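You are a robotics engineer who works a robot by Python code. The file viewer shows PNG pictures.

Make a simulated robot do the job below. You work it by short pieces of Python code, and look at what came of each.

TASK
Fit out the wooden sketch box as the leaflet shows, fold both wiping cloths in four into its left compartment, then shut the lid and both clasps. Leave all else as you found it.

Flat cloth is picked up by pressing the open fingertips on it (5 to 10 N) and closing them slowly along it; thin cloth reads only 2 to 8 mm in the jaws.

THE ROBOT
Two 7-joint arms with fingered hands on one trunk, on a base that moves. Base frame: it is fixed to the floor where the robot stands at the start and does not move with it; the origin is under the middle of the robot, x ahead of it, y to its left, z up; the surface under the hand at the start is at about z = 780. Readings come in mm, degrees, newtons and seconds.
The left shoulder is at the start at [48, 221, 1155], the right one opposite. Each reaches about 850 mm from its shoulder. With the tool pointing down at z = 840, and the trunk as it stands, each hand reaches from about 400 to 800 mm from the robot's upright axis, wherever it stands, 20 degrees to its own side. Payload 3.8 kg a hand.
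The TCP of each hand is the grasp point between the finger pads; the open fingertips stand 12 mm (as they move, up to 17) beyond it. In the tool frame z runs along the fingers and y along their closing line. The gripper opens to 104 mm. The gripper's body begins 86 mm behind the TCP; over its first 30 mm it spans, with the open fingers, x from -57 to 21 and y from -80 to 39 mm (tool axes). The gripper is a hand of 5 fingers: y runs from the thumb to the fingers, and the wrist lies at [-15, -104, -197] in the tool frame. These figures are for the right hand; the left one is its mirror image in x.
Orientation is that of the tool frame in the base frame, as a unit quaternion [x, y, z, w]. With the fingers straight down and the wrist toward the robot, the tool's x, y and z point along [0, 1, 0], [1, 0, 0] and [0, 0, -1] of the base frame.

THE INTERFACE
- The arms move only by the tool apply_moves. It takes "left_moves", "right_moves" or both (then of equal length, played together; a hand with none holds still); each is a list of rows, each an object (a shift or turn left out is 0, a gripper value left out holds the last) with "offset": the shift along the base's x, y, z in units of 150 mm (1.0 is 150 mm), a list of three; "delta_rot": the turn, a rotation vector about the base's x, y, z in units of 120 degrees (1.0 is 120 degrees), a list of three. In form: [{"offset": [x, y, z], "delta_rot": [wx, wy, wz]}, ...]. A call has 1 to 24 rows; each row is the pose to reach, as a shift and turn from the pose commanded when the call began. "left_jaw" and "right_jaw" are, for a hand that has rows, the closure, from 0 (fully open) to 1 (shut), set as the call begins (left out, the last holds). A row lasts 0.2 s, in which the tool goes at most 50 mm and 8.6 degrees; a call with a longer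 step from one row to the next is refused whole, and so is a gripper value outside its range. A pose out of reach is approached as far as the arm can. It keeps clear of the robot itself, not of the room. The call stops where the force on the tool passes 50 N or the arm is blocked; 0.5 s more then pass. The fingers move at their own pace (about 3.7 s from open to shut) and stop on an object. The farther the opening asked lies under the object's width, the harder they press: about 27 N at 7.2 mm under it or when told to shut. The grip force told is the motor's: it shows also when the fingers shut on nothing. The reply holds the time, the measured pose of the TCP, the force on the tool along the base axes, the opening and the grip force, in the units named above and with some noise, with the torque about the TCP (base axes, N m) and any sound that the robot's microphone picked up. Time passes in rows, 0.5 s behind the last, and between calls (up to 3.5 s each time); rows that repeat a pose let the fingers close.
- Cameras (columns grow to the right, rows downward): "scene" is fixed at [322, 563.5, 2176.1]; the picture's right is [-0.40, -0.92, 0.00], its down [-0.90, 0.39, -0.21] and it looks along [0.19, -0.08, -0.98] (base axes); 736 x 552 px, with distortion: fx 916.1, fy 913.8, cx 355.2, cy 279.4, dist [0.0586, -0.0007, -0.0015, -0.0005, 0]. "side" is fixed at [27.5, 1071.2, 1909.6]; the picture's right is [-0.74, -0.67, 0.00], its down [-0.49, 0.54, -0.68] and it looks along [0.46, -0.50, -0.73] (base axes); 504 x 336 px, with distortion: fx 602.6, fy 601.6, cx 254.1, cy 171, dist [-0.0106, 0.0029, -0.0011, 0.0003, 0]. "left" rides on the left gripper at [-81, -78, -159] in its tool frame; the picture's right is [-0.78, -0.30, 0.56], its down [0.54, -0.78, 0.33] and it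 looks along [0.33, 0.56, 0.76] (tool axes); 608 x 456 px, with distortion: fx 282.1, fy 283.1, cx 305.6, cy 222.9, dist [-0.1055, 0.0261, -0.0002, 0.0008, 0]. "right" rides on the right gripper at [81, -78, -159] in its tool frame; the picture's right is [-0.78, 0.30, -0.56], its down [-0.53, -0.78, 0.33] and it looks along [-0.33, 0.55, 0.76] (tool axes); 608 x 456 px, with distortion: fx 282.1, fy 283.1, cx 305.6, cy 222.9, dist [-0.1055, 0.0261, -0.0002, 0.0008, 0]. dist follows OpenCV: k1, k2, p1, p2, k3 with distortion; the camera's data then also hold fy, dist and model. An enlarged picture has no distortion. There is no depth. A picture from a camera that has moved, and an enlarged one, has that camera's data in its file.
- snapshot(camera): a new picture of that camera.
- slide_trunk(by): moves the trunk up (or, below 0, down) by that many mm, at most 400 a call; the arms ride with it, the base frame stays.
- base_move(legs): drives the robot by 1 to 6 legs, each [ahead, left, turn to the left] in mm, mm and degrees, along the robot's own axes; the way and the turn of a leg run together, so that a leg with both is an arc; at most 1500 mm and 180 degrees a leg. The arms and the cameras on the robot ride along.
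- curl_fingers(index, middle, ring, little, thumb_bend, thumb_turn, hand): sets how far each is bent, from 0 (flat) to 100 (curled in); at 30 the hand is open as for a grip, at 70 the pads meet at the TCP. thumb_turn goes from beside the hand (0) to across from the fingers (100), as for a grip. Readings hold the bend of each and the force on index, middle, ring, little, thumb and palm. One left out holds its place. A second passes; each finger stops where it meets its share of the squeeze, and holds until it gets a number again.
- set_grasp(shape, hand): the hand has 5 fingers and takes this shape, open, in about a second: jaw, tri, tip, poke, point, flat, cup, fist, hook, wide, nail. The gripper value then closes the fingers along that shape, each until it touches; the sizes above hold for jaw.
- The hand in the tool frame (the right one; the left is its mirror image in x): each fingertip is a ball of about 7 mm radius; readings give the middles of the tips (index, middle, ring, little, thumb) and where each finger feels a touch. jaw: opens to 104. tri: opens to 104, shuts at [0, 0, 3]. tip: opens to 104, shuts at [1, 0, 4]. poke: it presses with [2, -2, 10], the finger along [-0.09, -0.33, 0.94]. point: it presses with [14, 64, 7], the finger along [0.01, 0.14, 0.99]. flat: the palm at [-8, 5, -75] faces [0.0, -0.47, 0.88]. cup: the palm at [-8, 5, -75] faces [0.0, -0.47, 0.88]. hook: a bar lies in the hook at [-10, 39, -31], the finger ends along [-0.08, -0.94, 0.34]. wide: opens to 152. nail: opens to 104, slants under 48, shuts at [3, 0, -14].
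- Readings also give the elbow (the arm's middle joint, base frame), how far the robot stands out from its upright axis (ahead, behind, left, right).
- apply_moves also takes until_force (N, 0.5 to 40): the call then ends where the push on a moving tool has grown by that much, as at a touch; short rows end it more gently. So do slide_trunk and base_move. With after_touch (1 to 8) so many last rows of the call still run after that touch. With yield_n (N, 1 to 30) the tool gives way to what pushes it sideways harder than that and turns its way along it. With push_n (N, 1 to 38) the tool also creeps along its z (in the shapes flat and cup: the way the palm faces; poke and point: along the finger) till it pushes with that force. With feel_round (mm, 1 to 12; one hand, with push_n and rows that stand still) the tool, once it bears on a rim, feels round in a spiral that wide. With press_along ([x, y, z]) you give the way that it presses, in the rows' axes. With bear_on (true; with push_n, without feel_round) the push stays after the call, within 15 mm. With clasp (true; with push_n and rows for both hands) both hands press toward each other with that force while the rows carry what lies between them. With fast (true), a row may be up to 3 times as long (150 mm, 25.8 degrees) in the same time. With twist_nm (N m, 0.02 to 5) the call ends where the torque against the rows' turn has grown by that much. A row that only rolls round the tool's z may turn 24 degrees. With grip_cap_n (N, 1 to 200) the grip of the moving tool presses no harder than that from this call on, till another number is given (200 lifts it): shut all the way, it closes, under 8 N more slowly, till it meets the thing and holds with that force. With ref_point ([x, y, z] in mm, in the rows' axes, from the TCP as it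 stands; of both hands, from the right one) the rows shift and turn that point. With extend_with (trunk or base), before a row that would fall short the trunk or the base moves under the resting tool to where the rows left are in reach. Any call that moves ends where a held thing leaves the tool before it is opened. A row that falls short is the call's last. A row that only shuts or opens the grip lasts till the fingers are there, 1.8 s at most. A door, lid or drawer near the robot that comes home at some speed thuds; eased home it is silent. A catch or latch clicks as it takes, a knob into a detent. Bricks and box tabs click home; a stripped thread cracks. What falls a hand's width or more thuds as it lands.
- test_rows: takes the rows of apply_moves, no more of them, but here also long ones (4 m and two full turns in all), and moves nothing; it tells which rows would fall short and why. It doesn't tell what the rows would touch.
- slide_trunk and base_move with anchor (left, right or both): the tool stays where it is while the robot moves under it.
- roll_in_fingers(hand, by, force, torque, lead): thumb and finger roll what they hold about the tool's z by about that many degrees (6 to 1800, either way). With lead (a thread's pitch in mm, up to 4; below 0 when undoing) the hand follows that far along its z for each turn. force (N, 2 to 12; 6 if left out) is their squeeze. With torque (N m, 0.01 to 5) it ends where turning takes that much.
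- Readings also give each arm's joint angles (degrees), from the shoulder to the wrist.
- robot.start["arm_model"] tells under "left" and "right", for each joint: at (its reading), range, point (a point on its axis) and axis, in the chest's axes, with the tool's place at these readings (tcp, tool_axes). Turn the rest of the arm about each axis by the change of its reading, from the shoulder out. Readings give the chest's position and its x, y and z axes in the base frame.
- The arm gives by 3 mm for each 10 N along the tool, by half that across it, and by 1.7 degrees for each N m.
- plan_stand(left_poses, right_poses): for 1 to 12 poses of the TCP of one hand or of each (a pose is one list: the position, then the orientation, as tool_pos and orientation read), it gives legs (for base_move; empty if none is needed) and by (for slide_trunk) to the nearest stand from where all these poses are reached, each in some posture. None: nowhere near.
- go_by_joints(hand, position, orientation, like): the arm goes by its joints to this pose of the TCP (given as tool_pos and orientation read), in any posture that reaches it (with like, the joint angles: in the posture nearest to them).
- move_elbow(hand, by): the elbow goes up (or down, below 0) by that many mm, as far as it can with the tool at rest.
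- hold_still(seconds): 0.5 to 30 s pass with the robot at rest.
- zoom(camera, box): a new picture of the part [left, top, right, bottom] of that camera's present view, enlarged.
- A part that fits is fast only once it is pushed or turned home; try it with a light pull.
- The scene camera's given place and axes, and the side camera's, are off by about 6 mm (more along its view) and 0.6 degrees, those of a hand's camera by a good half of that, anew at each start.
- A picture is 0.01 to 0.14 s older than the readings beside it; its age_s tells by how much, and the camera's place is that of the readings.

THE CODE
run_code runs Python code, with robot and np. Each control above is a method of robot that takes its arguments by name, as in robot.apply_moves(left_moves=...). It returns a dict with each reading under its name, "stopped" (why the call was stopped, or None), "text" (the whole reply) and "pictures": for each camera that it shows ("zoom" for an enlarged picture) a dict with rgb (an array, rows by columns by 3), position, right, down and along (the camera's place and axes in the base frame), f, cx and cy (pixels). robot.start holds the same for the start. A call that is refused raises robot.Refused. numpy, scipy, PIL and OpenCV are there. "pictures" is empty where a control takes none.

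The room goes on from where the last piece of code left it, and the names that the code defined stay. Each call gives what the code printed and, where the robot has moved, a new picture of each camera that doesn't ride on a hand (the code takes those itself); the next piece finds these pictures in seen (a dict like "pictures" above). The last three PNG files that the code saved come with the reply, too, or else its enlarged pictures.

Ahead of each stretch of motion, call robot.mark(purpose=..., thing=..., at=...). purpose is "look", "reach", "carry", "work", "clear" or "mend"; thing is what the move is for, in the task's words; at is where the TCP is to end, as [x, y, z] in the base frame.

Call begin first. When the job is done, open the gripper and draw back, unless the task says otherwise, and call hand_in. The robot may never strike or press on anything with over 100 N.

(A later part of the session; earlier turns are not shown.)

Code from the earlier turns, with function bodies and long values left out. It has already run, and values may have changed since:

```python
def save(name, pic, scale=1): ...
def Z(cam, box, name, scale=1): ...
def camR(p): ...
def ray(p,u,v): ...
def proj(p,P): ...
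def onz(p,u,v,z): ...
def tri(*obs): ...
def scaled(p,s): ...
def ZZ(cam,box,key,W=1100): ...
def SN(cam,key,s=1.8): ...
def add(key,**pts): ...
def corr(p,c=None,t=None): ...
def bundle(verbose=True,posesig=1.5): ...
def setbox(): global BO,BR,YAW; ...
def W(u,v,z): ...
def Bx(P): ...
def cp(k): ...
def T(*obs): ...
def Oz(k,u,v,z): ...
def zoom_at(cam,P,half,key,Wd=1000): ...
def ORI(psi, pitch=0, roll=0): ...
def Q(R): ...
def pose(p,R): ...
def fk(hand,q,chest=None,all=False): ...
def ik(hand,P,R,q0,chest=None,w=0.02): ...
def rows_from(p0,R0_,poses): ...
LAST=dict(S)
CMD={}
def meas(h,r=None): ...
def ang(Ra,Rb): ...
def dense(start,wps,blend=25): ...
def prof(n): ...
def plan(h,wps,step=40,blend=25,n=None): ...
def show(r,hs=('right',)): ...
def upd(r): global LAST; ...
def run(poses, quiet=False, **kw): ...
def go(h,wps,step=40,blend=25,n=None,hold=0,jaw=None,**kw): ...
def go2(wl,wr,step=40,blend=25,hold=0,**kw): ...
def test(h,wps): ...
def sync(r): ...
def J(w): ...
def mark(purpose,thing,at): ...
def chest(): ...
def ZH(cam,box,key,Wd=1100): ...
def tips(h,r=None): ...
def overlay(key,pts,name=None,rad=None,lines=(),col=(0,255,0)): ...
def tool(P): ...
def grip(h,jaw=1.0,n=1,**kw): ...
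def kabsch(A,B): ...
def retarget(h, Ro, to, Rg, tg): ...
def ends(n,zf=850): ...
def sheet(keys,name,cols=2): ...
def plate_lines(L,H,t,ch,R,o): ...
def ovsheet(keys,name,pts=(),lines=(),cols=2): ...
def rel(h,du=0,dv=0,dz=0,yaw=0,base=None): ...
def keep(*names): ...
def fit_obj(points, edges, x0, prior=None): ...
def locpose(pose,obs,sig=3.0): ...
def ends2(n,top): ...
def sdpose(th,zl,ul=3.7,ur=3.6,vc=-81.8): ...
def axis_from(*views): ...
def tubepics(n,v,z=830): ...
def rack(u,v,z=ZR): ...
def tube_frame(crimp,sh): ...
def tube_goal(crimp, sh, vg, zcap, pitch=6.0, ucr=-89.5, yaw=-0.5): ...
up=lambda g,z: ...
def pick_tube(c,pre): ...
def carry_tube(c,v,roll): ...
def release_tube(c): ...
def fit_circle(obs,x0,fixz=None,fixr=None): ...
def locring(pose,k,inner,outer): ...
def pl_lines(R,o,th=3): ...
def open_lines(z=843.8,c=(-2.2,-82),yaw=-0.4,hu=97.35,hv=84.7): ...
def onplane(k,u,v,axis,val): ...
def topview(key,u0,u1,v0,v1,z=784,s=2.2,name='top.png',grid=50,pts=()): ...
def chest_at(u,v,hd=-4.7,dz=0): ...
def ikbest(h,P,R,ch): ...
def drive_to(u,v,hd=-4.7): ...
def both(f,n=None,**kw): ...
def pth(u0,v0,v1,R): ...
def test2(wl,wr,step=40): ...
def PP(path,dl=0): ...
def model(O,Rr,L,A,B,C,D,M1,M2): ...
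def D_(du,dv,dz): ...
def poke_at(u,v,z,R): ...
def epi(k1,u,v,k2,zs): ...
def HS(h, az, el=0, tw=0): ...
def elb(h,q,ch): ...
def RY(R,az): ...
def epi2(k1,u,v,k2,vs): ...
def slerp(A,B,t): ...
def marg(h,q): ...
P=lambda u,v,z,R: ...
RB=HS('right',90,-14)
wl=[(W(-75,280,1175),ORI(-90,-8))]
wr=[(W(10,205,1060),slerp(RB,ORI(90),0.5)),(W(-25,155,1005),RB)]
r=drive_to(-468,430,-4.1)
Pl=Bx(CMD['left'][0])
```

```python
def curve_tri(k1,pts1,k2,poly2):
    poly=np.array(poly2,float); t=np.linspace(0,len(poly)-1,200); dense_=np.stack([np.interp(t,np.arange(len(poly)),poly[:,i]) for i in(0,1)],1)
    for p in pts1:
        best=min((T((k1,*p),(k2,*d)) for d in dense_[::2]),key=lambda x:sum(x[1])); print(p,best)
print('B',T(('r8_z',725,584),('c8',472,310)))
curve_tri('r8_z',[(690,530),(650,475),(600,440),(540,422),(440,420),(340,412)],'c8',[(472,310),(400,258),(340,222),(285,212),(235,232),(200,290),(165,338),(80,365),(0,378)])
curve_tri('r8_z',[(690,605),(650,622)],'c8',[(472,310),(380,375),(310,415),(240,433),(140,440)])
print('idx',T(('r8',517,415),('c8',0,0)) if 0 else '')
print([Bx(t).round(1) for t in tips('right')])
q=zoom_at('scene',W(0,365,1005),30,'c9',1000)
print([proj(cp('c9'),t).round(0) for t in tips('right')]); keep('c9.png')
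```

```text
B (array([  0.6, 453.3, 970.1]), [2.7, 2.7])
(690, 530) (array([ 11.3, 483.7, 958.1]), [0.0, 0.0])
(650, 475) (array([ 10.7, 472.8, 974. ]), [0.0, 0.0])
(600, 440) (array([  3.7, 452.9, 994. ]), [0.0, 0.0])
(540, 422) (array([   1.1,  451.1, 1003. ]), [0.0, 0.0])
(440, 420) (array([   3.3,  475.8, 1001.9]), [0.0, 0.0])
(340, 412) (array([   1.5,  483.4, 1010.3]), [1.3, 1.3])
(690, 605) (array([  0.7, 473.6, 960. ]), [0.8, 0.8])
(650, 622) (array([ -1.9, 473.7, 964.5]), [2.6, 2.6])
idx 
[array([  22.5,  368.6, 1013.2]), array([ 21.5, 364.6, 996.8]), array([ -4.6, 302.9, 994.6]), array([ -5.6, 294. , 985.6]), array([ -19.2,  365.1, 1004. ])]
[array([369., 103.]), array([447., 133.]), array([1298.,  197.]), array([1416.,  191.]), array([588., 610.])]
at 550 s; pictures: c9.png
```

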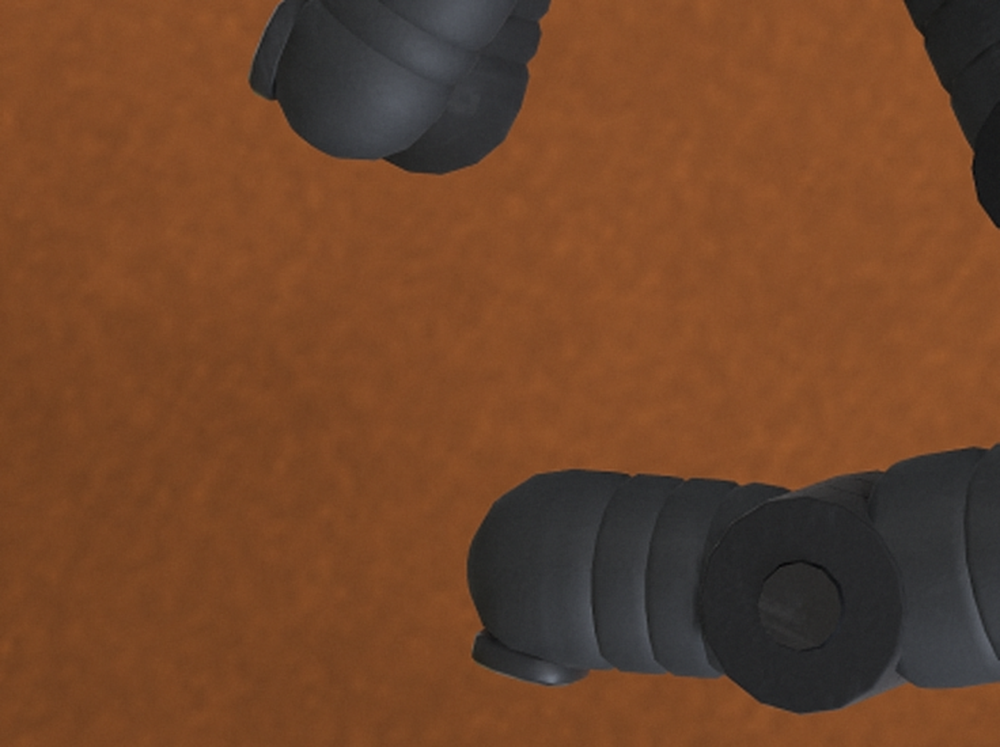

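```python
RB=HS('right',90,-20)
mark('mend','second corner of the yellow wiping cloth',W(2,471,980))
r=go('right',[(W(2,440,985),RB),(W(2,471,980),RB)],step=20,blend=15,hold=1,jaw=J(20))
ZH('right',[220,190,380,310],'r6_z',1100); zoom_at('scene',W(0,462,985),30,'c8',1000); keep('r6_z.png','c8.png')
print([Bx(t).round(1) for t in tips('right')])
```

```text
right box [  1.8 471.5 980.6] err [-0.1  0.5  0.6] [-0.2 -0.2  0.1] F [ 0.3  0.  -0.1] T [0.02, 0.01, 0.02] w 19.5 g 0.1 ff [0.0, 0.1, 0.0, 0.1, 0.0, 0.0] q [48.3, 50.1, -67.0, 117.9, 23.8, -19.2, 113.2]
t 552.2 stopped None []
[array([ 19.5, 478.3, 987.9]), array([ 18.7, 472.7, 972. ]), array([ -4.9, 410.7, 976.3]), array([ -5.9, 400.7, 967.2]), array([-16.6, 473.9, 979.3])]
at 553 s; pictures: scene, side, r6_z.png, c8.png
```

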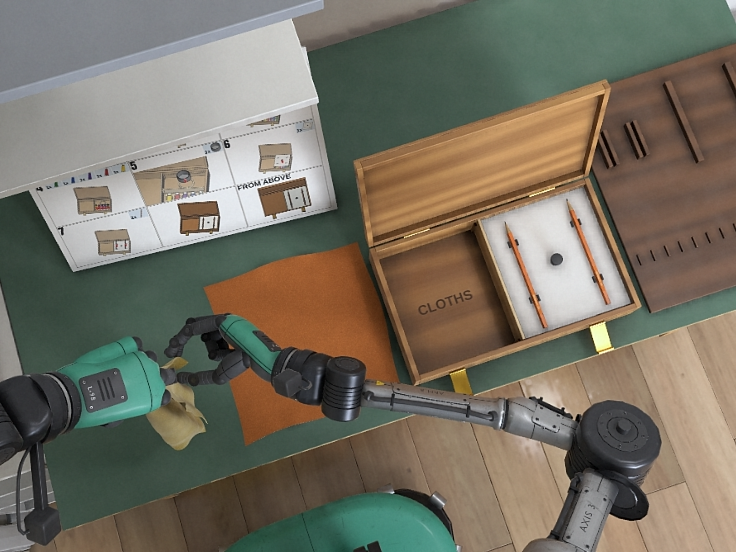

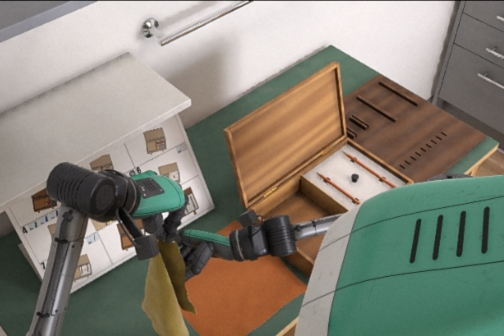

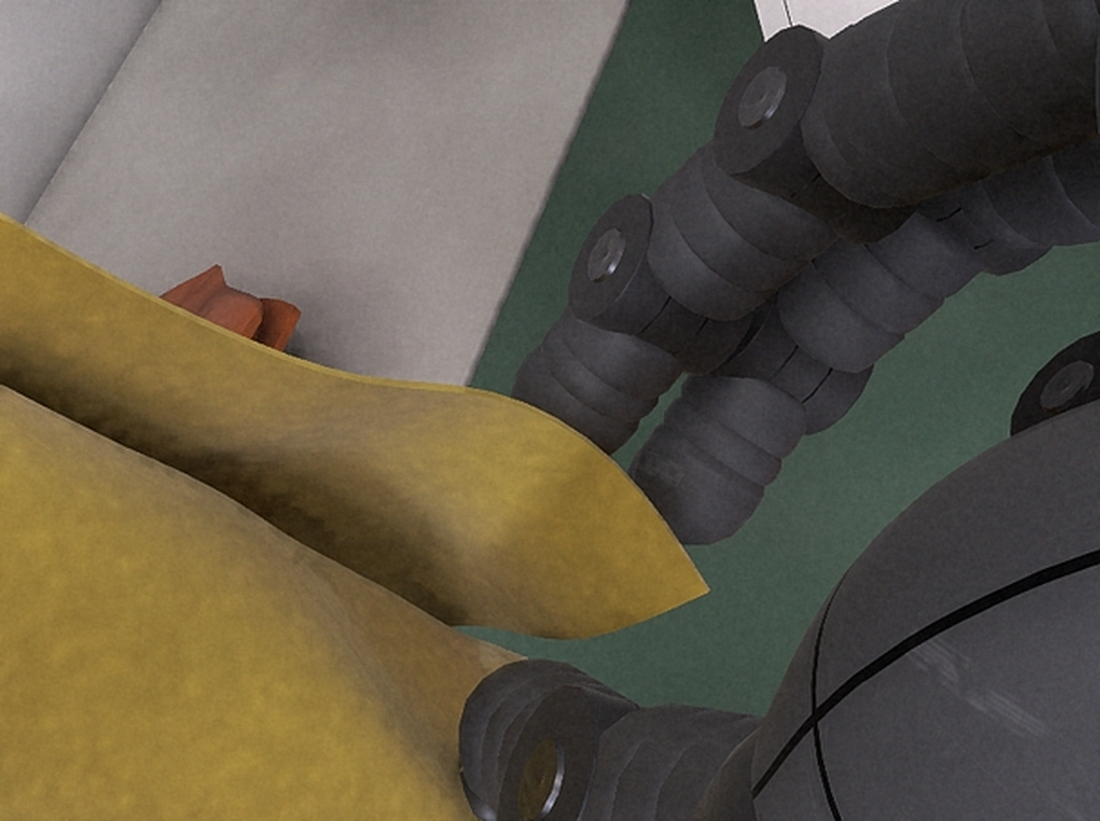

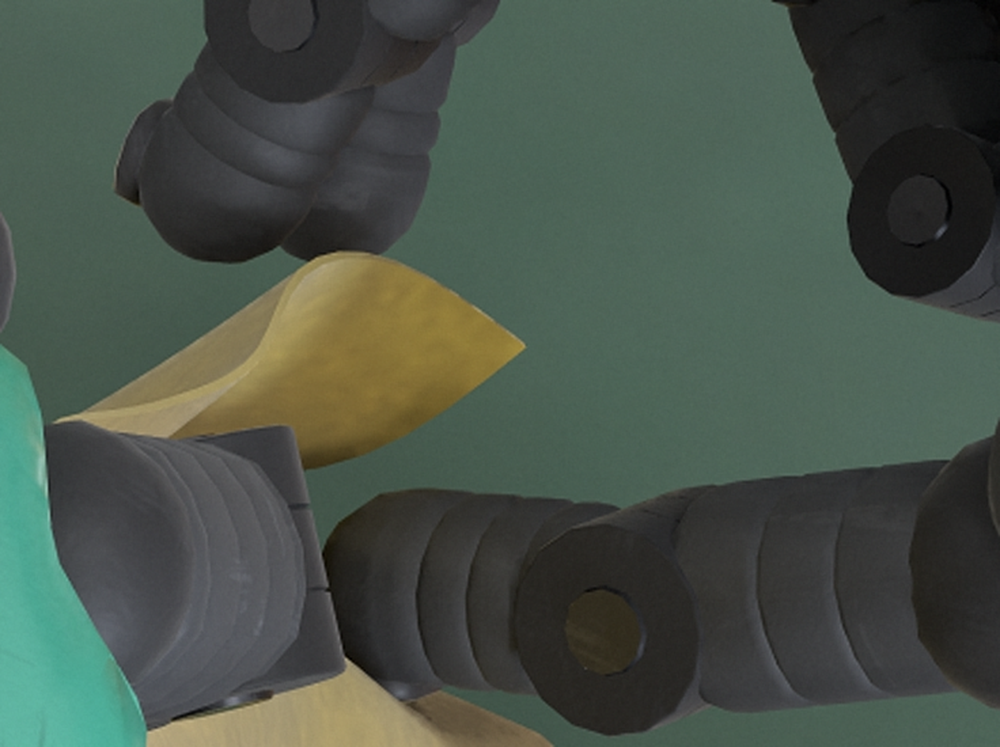

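```python
pT,RT=meas('right',LAST)
tl=lambda P:(RT.T@(W(*P)-pT)).round(1)
def curve_tri(k1,pts1,k2,poly2,f=lambda x:x):
    poly=np.array(poly2,float); t=np.linspace(0,len(poly)-1,100); d_=np.stack([np.interp(t,np.arange(len(poly)),poly[:,i]) for i in(0,1)],1)
    for p in pts1:
        best=min((T((k1,*p),(k2,*d)) for d in d_),key=lambda x:sum(x[1])); print(p,f(best[0]),best[1])
for nm,a,b in [('B',(708,591),(525,346)),('idx',(578,400),(228,178)),('mid',(697,482),(345,180)),('thumb',(530,735),(425,590))]:
    P,e=T(('r6_z',*a),('c8',*b)); print(nm,tl(P),e)
print(LAST['right_fingertips'])
curve_tri('r6_z',[(660,510),(600,445),(520,398),(440,385),(340,370),(250,335)],'c8',[(525,346),(460,290),(400,260),(345,252),(300,275),(262,345),(225,378),(150,403),(60,420)],tl)
curve_tri('r6_z',[(650,620),(570,638),(520,635)],'c8',[(525,346),(460,395),(400,437),(350,458),(305,467)],tl)
```

```text
B [-13.8   2.9  -5.3] [0.0, 0.0]
idx [ 1.  21.5  7.6] [0.2, 0.2]
mid [-16.5  21.2   7.5] [0.5, 0.5]
thumb [ -5.6 -14.6   5.3] [0.9, 0.9]
[[9.1, 17.7, 3.8], [-7.7, 16.8, 4.0], [-25.1, -6.9, -55.6], [-37.0, -7.9, -61.8], [-0.3, -18.4, 2.7]]
(660, 510) [-5.5  7.7 -5.5] [0.0, 0.0]
(600, 445) [ 4.4  9.  -7.5] [0.1, 0.1]
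(520, 398) [ 19.7   1.7 -19.7] [0.0, 0.0]
(440, 385) [21.9  6.3 -5.8] [0.1, 0.1]
(340, 370) [32.   1.4 -6.8] [0.0, 0.0]
(250, 335) [41.5 -1.2 -8.4] [0.0, 0.0]
(650, 620) [-13.    0.7   2.6] [0.0, 0.0]
(570, 638) [-11.   -0.1  14.4] [0.1, 0.1]
(520, 635) [-4.3 -2.5 11.8] [1.4, 1.4]
at 553 s; pictures: none, as the robot has not moved
```

```python
P1=CMD['right'][0]+RB@np.array([10,3,1.])
r=go('right',[(P1,RB)],n=2,hold=1)
ZH('right',[220,190,380,310],'r6_z',800)
r=go('right',[(P1,RB)],n=1,hold=6,jaw=1,grip_cap_n=9)
print(r['right_fingertips'])
ZH('right',[220,190,380,310],'r7_z',1000); zoom_at('scene',W(0,462,985),30,'c8',900); keep('r6_z.png','r7_z.png','c8.png')
```

```text
right box [  5.  475.6 988.8] err [ 0.   0.2 -0.3] [-0.2 -0.2  0.1] F [-0.1 -0.1 -0.2] T [0.03, -0.01, -0.02] w 19.5 g 0.0 ff [0.0, 0.0, 0.0, 0.0, 0.0, 0.0] q [49.9, 49.5, -67.2, 117.9, 25.1, -20.4, 112.9]
t 554.2 stopped None []
right box [  4.9 475.4 988.8] err [-0.1  0.  -0.3] [-0.2 -0.2  0.1] F [-0.2  0.   0. ] T [0.04, -0.01, -0.04] w 0.0 g 8.9 ff [0.0, 0.0, 0.1, 0.0, 0.0, 0.0] q [49.8, 49.5, -67.2, 117.9, 25.1, -20.4, 112.9]
t 557.2 stopped None []
[[9.3, 2.6, 4.2], [-8.0, 3.6, 5.5], [-24.7, -5.8, -63.8], [-35.6, -6.0, -69.7], [-1.1, -7.6, 4.7]]
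at 558 s; pictures: scene, side, r6_z.png, r7_z.png, c8.png
```

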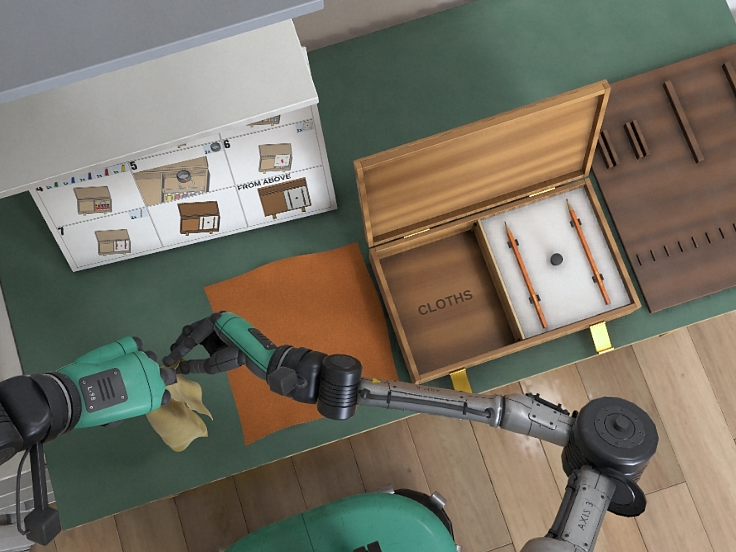

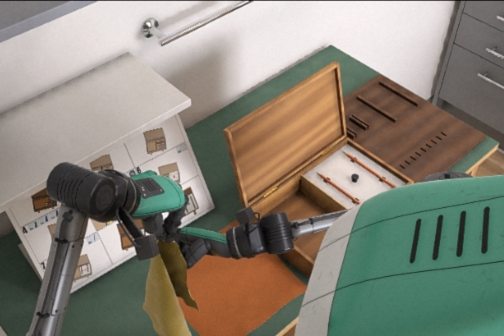

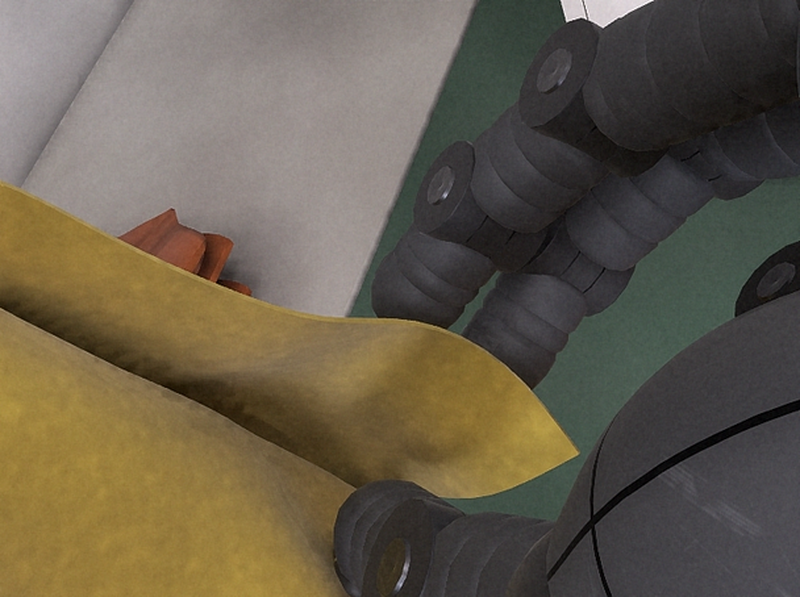

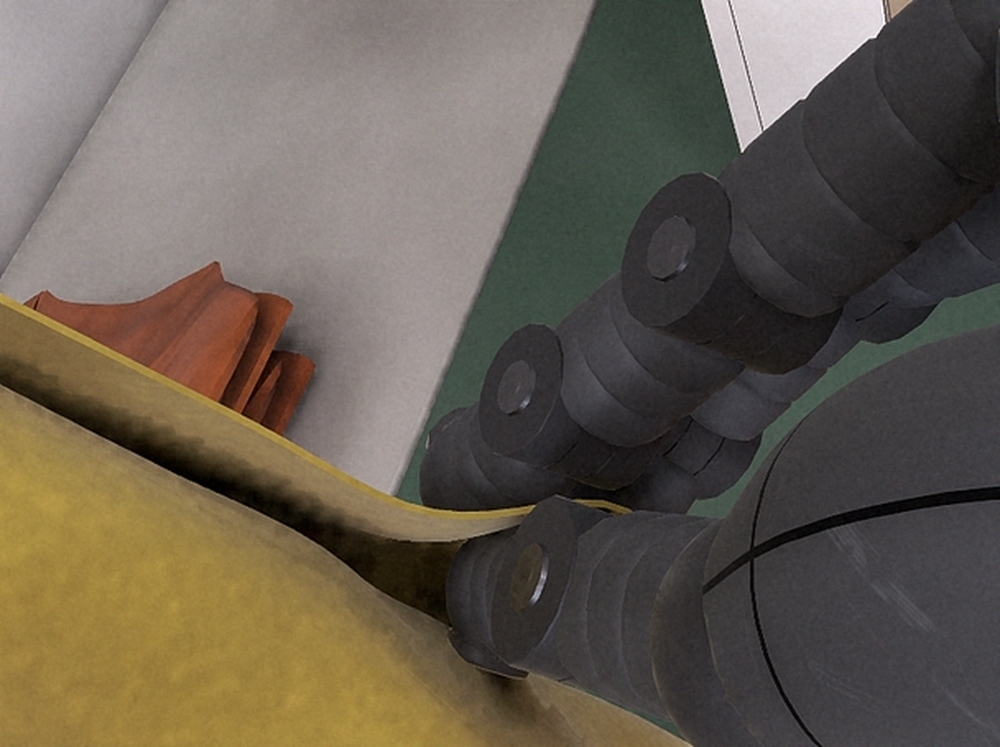

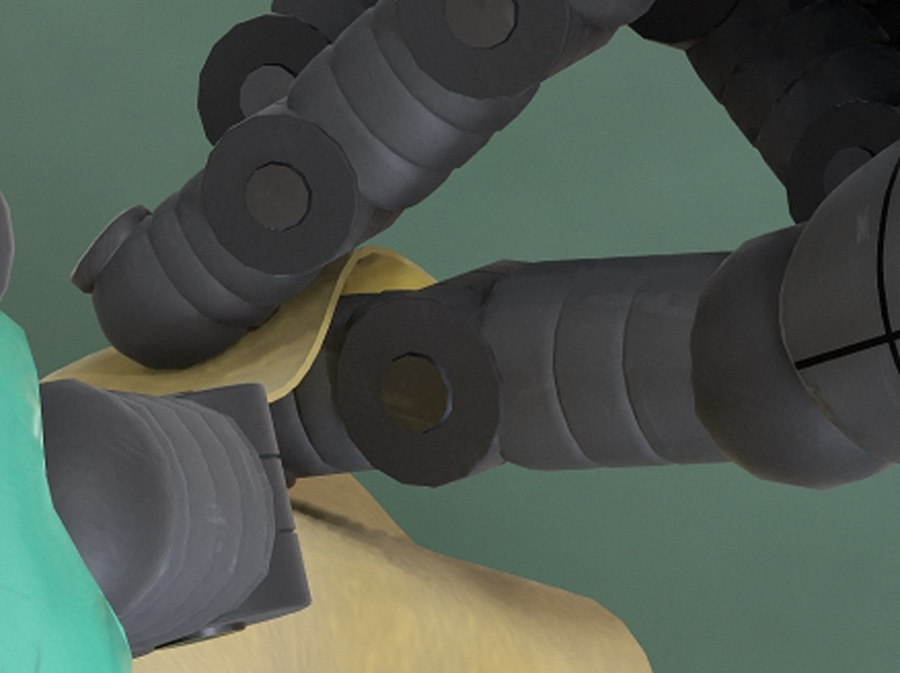

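```python
wl=[(W(-100,485,1150),ORI(-90,-4)),(W(-152,480,1110),ORI(-90,0))]
wr=[(W(42,472,1050),slerp(RB,ORI(90),0.5)),(W(48,480,1110),ORI(90))]
test2(wl,wr,26)
```

```text
dist [194. 190. 185. 181. 178. 175. 174. 172. 172. 172. 173. 174. 174. 174. 175. 177. 178. 181. 184. 187. 191. 195. 199. 200.]
every row is in reach
left fingertips at the last pose, as now bent (base frame): [[388.0, 751.0, 1106.0], [406.0, 748.0, 1105.0], [422.0, 753.0, 1176.0], [435.0, 754.0, 1180.0], [397.0, 753.0, 1107.0]]
right fingertips at the last pose, as now bent (base frame): [[588.0, 738.0, 1106.0], [605.0, 737.0, 1105.0], [621.0, 727.0, 1175.0], [632.0, 726.0, 1180.0], [597.0, 727.0, 1106.0]]
at 558 s; pictures: scene, side
```

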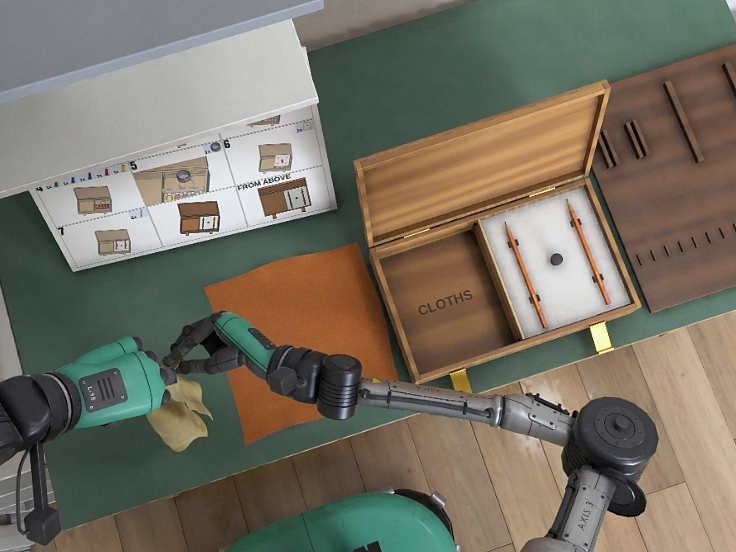

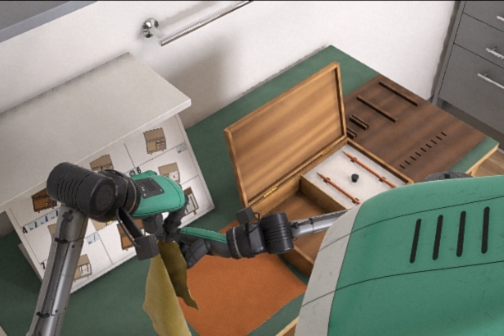

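```python
mark('mend','yellow wiping cloth',W(48,480,1110))
r=go2(wl,wr,step=26,hold=2)
print(r['left_fingertips'],r['right_fingertips'])
zoom_at('scene',W(-50,480,1000),150,'c8',1000); ZH('right',[60,170,380,410],'r7_z',1000); ZH('left',[230,170,510,380],'l7_z',1000); keep('c8.png','r7_z.png','l7_z.png')
```

```text
left box [-151.4  480.7 1110.2] err [0.6 0.6 0.2] [-0.1  0.1  0.2] F [ 0.2 -0.3  0.3] T [0.03, -0.1, 0.0] w 0.0 g 10.1 ff [0.1, 0.0, 0.0, 0.0, 0.0, 0.0] q [64.0, 38.6, -35.0, 128.4, 97.8, -94.5, -9.4]
right box [  47.8  480.8 1110.1] err [-0.1  0.8  0.1] [ 0.1 -0.1 -0.2] F [-0.5 -0.3 -0.5] T [0.06, 0.03, -0.02] w 0.0 g 8.7 ff [0.1, 0.0, 0.0, 0.0, 0.0, 0.0] q [132.5, 13.2, -128.4, 74.0, -14.6, 54.6, 120.7]
t 563.6 stopped None []
[[-10.0, 1.1, 4.2], [9.1, 3.3, 5.3], [24.6, -4.2, -66.3], [37.4, -6.1, -70.3], [0.0, -2.2, 3.5]] [[7.4, 1.6, 3.2], [-8.3, 3.6, 5.1], [-25.4, -4.1, -67.0], [-35.6, -6.0, -69.7], [-2.6, -7.3, 3.9]]
at 564 s; pictures: scene, side, c8.png, r7_z.png, l7_z.png
```

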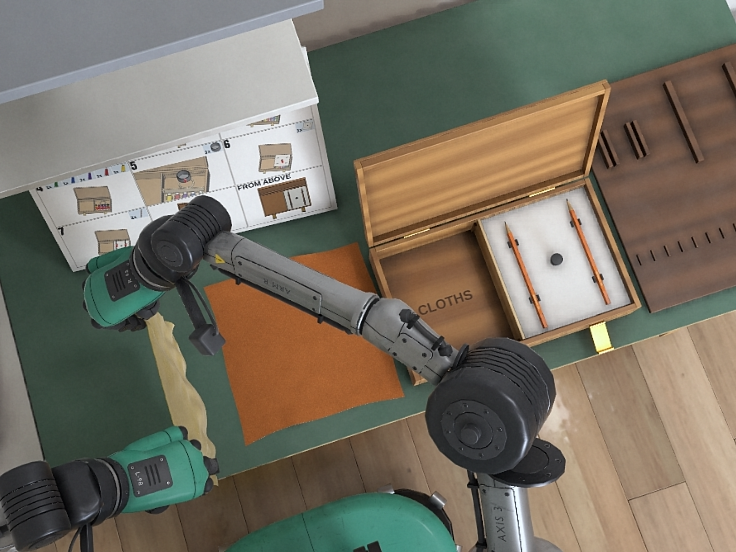

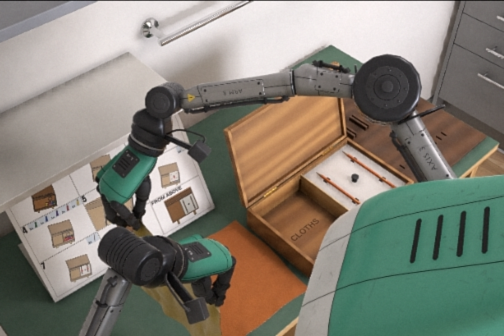

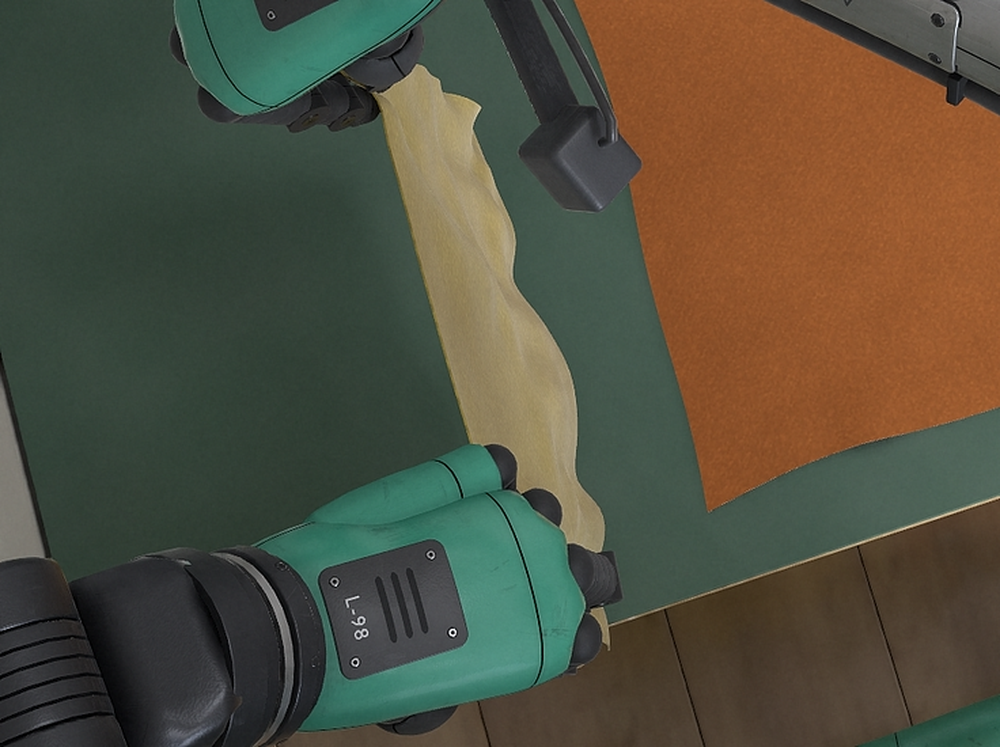

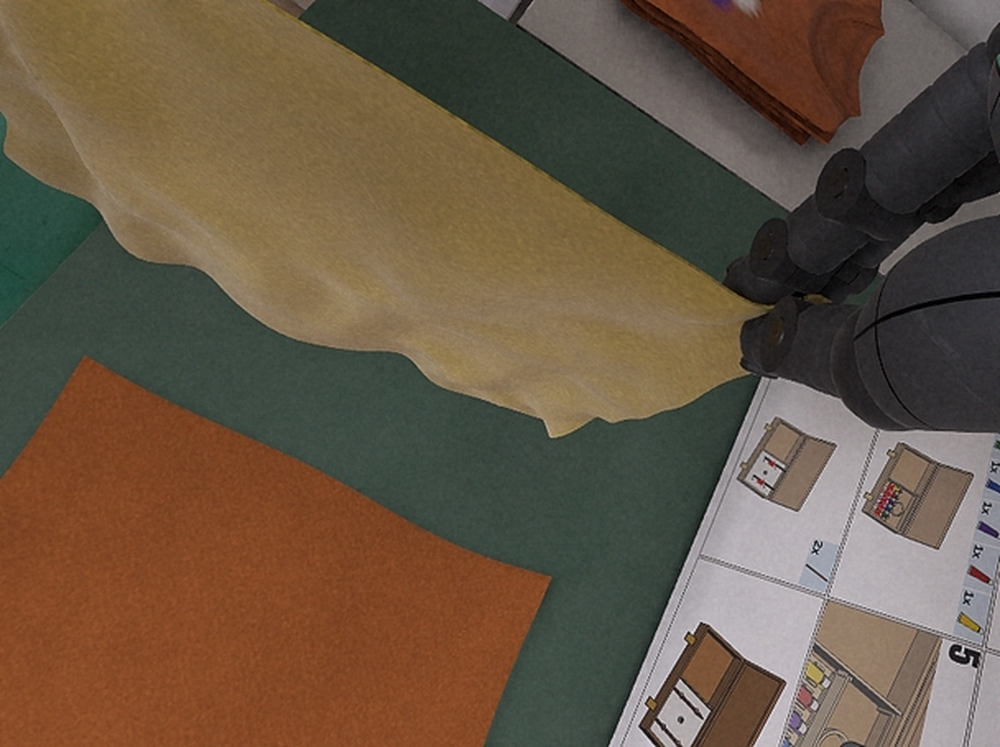

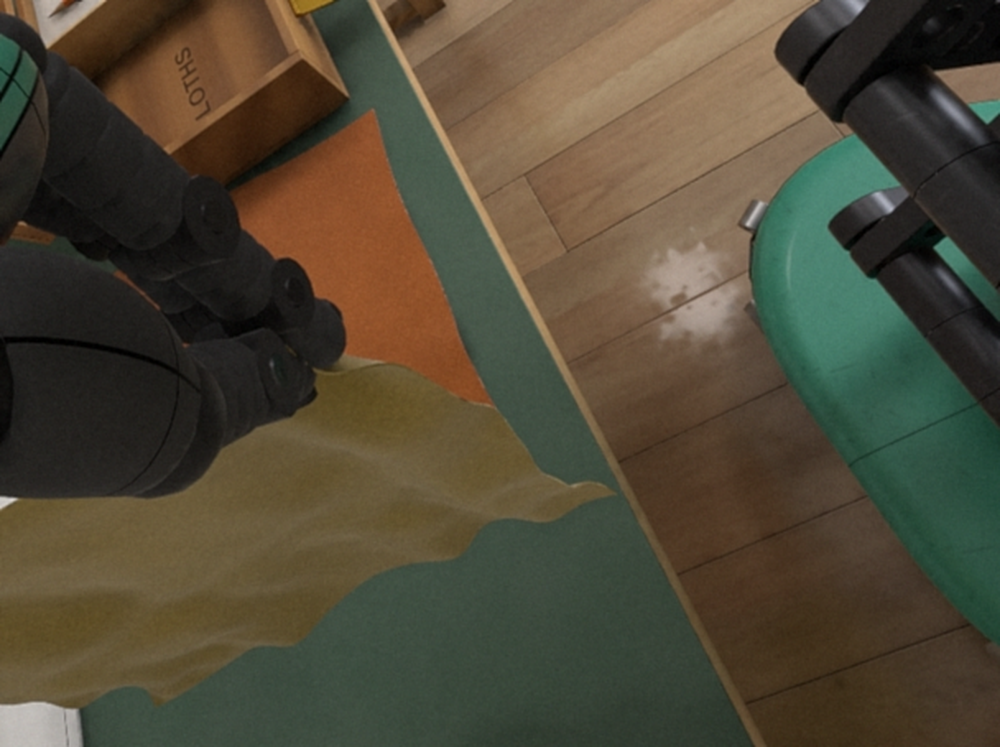

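```python
print('far',T(('c8',481,108),('r7_z',553,438),('l7_z',160,707)))
print('near',T(('c8',610,650),('l7_z',616,492)),T(('c8',610,650),('l7_z',616,492),('r7_z',5,150)))
print('mid',T(('c8',513,280),('r7_z',402,353),('l7_z',300,642)))
print('table edge',Oz('c8',612,624,782),Oz('c8',990,497,782),Oz('l7_z',620,495,782),Oz('l7_z',740,725,782))
print('orange FL',Oz('c8',709,512,785))
```

```text
far (array([ 87.5, 483.2, 861. ]), [7.7, 1.6, 9.2])
near (array([-156.4,  489.3,  870.4]), [0.0, 0.0]) (array([-158. ,  488.5,  876.5]), [1.4, 1.9, 2.5])
mid (array([  6.4, 487.3, 858.8]), [2.2, 2.0, 2.8])
table edge [-142.3  498.4  782. ] [-143.7  320.9  782. ] [-140.2  475.9  782. ] [-140.7  576.5  782. ]
orange FL [-109.4  442.4  785. ]
at 564 s; pictures: none, as the robot has not moved
```

```python
uL,uR=-167,33
path=[(462,1052,0),(485,1018,-3),(550,965,-6),(622,922,0)]
wl=[(W(uL,v,z),ORI(-90,0,ro)) for v,z,ro in path]; wr=[(W(uR,v,z),ORI(90,0,ro)) for v,z,ro in path]
test2(wl,wr,16)
```

```text
dist [200. 200. 200. 200. 200. 200. 200. 200. 200. 200. 200. 200. 200. 200. 200. 200. 200. 200. 200.]
every row is in reach
left fingertips at the last pose, as now bent (base frame): [[385.0, 894.0, 918.0], [403.0, 891.0, 917.0], [419.0, 896.0, 988.0], [431.0, 897.0, 992.0], [394.0, 896.0, 919.0]]
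right fingertips at the last pose, as now bent (base frame): [[585.0, 881.0, 918.0], [602.0, 881.0, 917.0], [618.0, 872.0, 988.0], [629.0, 869.0, 992.0], [595.0, 871.0, 918.0]]
at 564 s; pictures: scene, side
```

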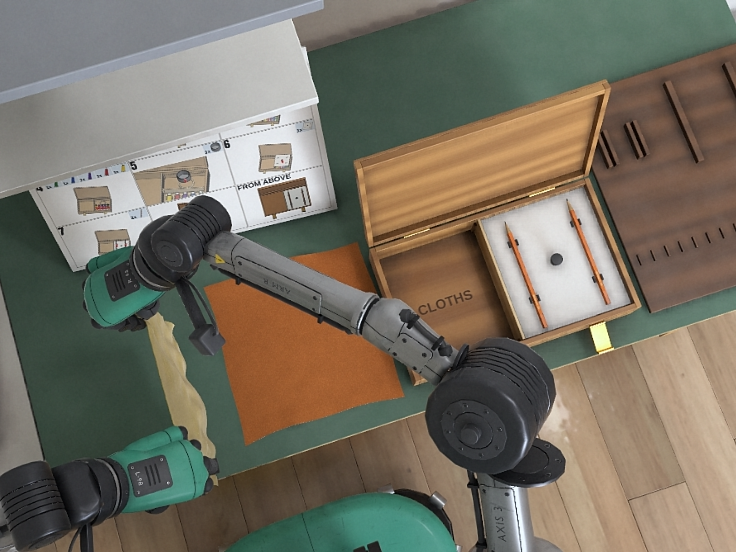

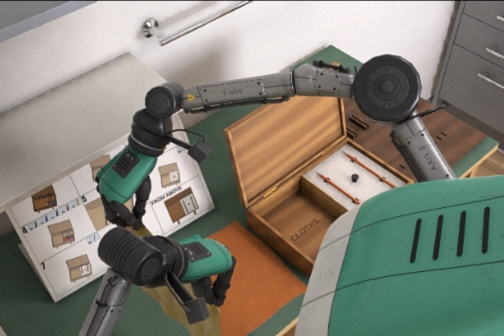

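```python
path=[(478,1046,0),(505,1012,-3),(568,962,-5),(636,922,0)]
ret=[(600,905,8),(550,872,15),(515,830,20),(505,802,20)]
mk=lambda P:([(W(uL,v,z),ORI(-90,0,ro)) for v,z,ro in P],[(W(uR,v,z),ORI(90,0,ro)) for v,z,ro in P])
wl,wr=mk(path+ret)
n=24; a=plan('left',wl,16,25,n); b=plan('right',wr,16,25,n)
t=robot.test_rows(left_moves=rows_from(*CMD['left'],a),right_moves=rows_from(*CMD['right'],b))['text']; print(t)
if t.startswith('every row'):
    mark('work','yellow wiping cloth',W(uR,636,922))
    r=go2(*mk(path),step=15,hold=1)
    print(r['left_fingertips'],r['right_fingertips'])
    zoom_at('scene',W(-50,550,800),150,'c8',1000); ZH('right',[60,170,380,410],'r7_z',1000); ZH('left',[230,170,510,380],'l7_z',1000); keep('c8.png','r7_z.png','l7_z.png')
```

```text
every row is in reach
left fingertips at the last pose, as now bent (base frame): [[375.0, 779.0, 798.0], [393.0, 776.0, 796.0], [408.0, 757.0, 866.0], [420.0, 756.0, 870.0], [385.0, 780.0, 800.0]]
right fingertips at the last pose, as now bent (base frame): [[576.0, 765.0, 799.0], [592.0, 766.0, 799.0], [606.0, 733.0, 863.0], [617.0, 729.0, 866.0], [585.0, 756.0, 796.0]]
left box [-167.2  637.   922. ] err [-0.1  1.   0. ] [-0.1  0.2 -0.1] F [ 0.1 -0.2  0.5] T [0.04, -0.09, 0.0] w 0.0 g 10.2 ff [0.0, 0.0, 0.0, 0.0, 0.0, 0.0] q [5.3, 85.7, -13.7, 132.0, 108.7, -59.8, -57.9]
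right box [ 32.3 636.3 922. ] err [-0.6  0.3  0. ] [-0.2  0.2  0.2] F [-0.4 -0.4 -0.4] T [0.08, 0.02, -0.03] w 0.0 g 8.6 ff [0.0, 0.1, 0.0, 0.1, 0.1, 0.1] q [96.4, -7.2, -108.3, 52.2, -51.8, 46.9, 135.5]
t 568.5 stopped None []
[[-10.0, 1.1, 4.2], [9.1, 3.3, 5.3], [24.6, -4.2, -66.3], [37.4, -6.1, -70.3], [0.0, -2.2, 3.5]] [[7.4, 1.6, 3.2], [-8.5, 3.8, 6.2], [-25.4, -4.1, -67.0], [-35.6, -6.0, -69.7], [-2.6, -7.3, 3.9]]
at 569 s; pictures: scene, side, c8.png, r7_z.png, l7_z.png
```

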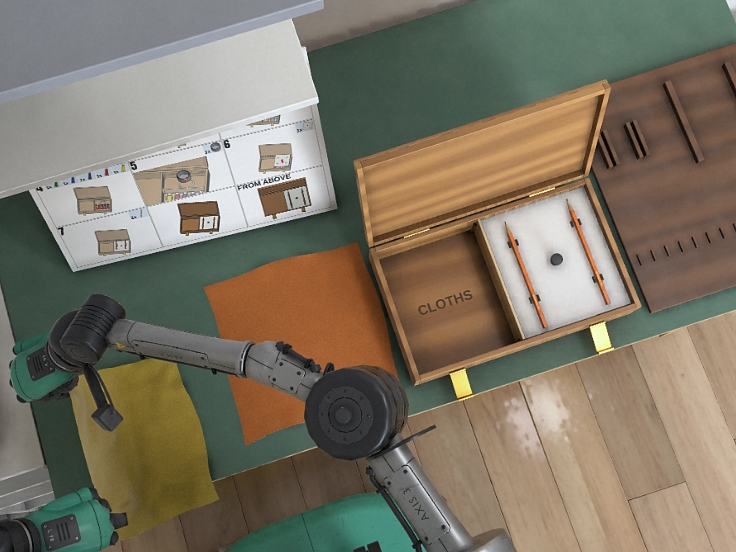

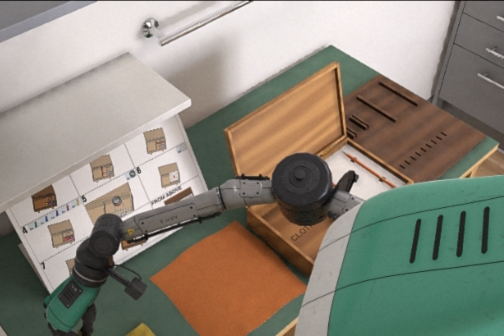

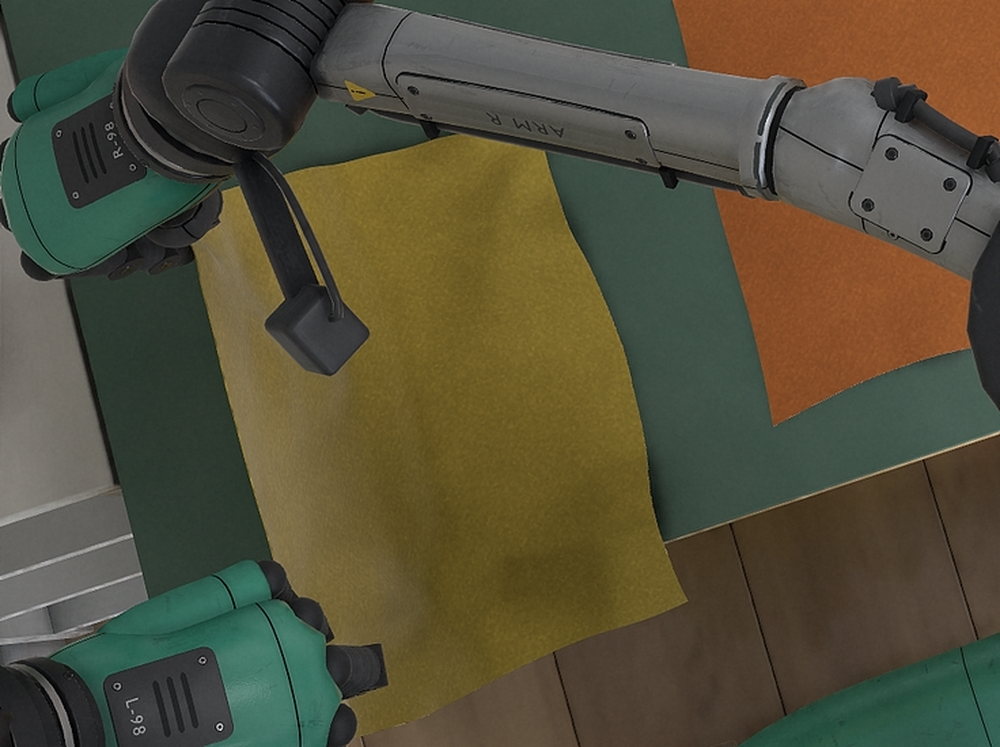

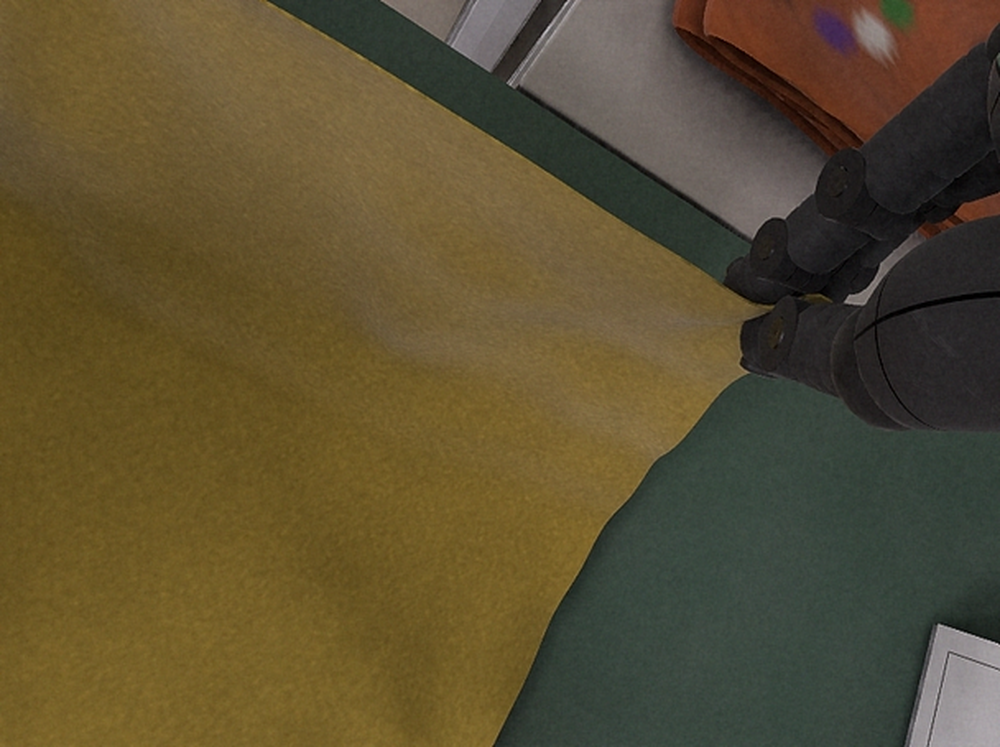

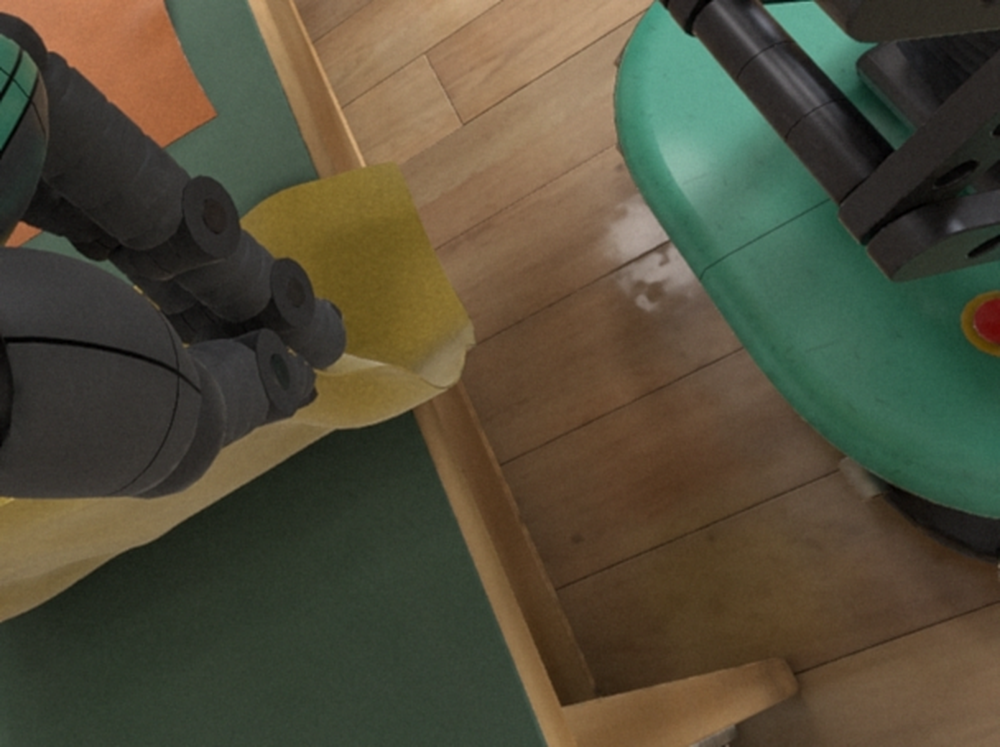

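```python
print('near corner',T(('c8',687,602),('l7_z',397,164)))
for p in [(665,545),(648,450),(625,350),(575,235),(545,150),(450,135),(370,157),(290,175),(590,635),(480,685)]: print(p,Oz('c8',*p,786))
SN('right','r8',1.6); keep('r8.png')
```

```text
near corner (array([-168.6,  507. ,  754. ]), [0.8, 0.8])
(665, 545) [-143.5  504.   786. ]
(648, 450) [-101.3  499.1  786. ]
(625, 350) [-55.5 496.1 786. ]
(575, 235) [  1.4 502.7 786. ]
(545, 150) [ 43.  504.6 786. ]
(450, 135) [ 63.7 543.8 786. ]
(370, 157) [ 65.8 581.3 786. ]
(290, 175) [ 69.7 618.2 786. ]
(590, 635) [-170.   546.8  786. ]
(480, 685) [-174.9  598.9  786. ]
at 569 s; pictures: r8.png
```

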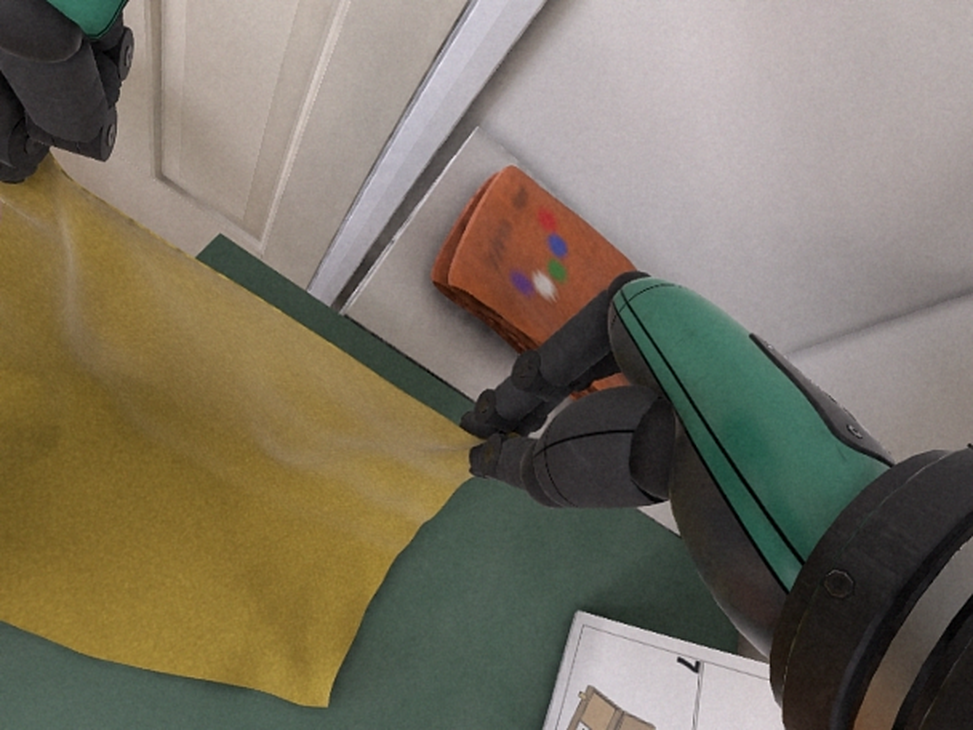

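```python
print('far corner',Oz('r8',328,707,786))
uL,uR=-158,42
ret=[(608,903,8),(566,872,15),(534,834,20),(521,805,20)]
mark('work','yellow wiping cloth',W(uR,521,805))
r=go2(*mk(ret),step=15,hold=1)
print(r['left_fingertips'],r['right_fingertips'])
zoom_at('scene',W(-50,550,800),130,'c8',1000); ZH('right',[60,170,380,410],'r7_z',1000); ZH('left',[230,170,510,380],'l7_z',1000); keep('c8.png','r7_z.png','l7_z.png')
```

```text
far corner [ 64.2 508.4 786. ]
left box [-158.5  521.5  805. ] err [-0.5  0.5  0. ] [-0.2 -0.1 -0.1] F [0.7 0.3 0.5] T [-0.08, -0.02, -0.01] w 0.0 g 10.2 ff [0.0, 0.1, 0.0, 0.0, 0.1, 0.0] q [30.2, 41.7, -53.3, 122.9, 53.4, -84.9, -29.0]
right box [ 40.8 521.2 805. ] err [-1.2  0.3  0. ] [-0.1  0.   0. ] F [-0.8  0.1 -0.2] T [0.01, 0.01, -0.03] w 0.0 g 9.2 ff [0.0, 0.1, 0.1, 0.0, 0.0, 0.0] q [69.6, 18.4, -90.8, 62.4, -47.6, 40.1, 100.2]
t 572.0 stopped None []
[[-10.0, 1.1, 4.2], [9.4, 3.6, 6.1], [24.6, -4.2, -66.3], [37.4, -6.1, -70.3], [1.2, -1.4, 1.8]] [[8.0, 1.4, 4.2], [-7.7, 4.1, 5.6], [-25.4, -4.1, -67.0], [-35.6, -6.0, -69.7], [-2.6, -7.3, 3.9]]
at 572 s; pictures: scene, side, c8.png, r7_z.png, l7_z.png
```

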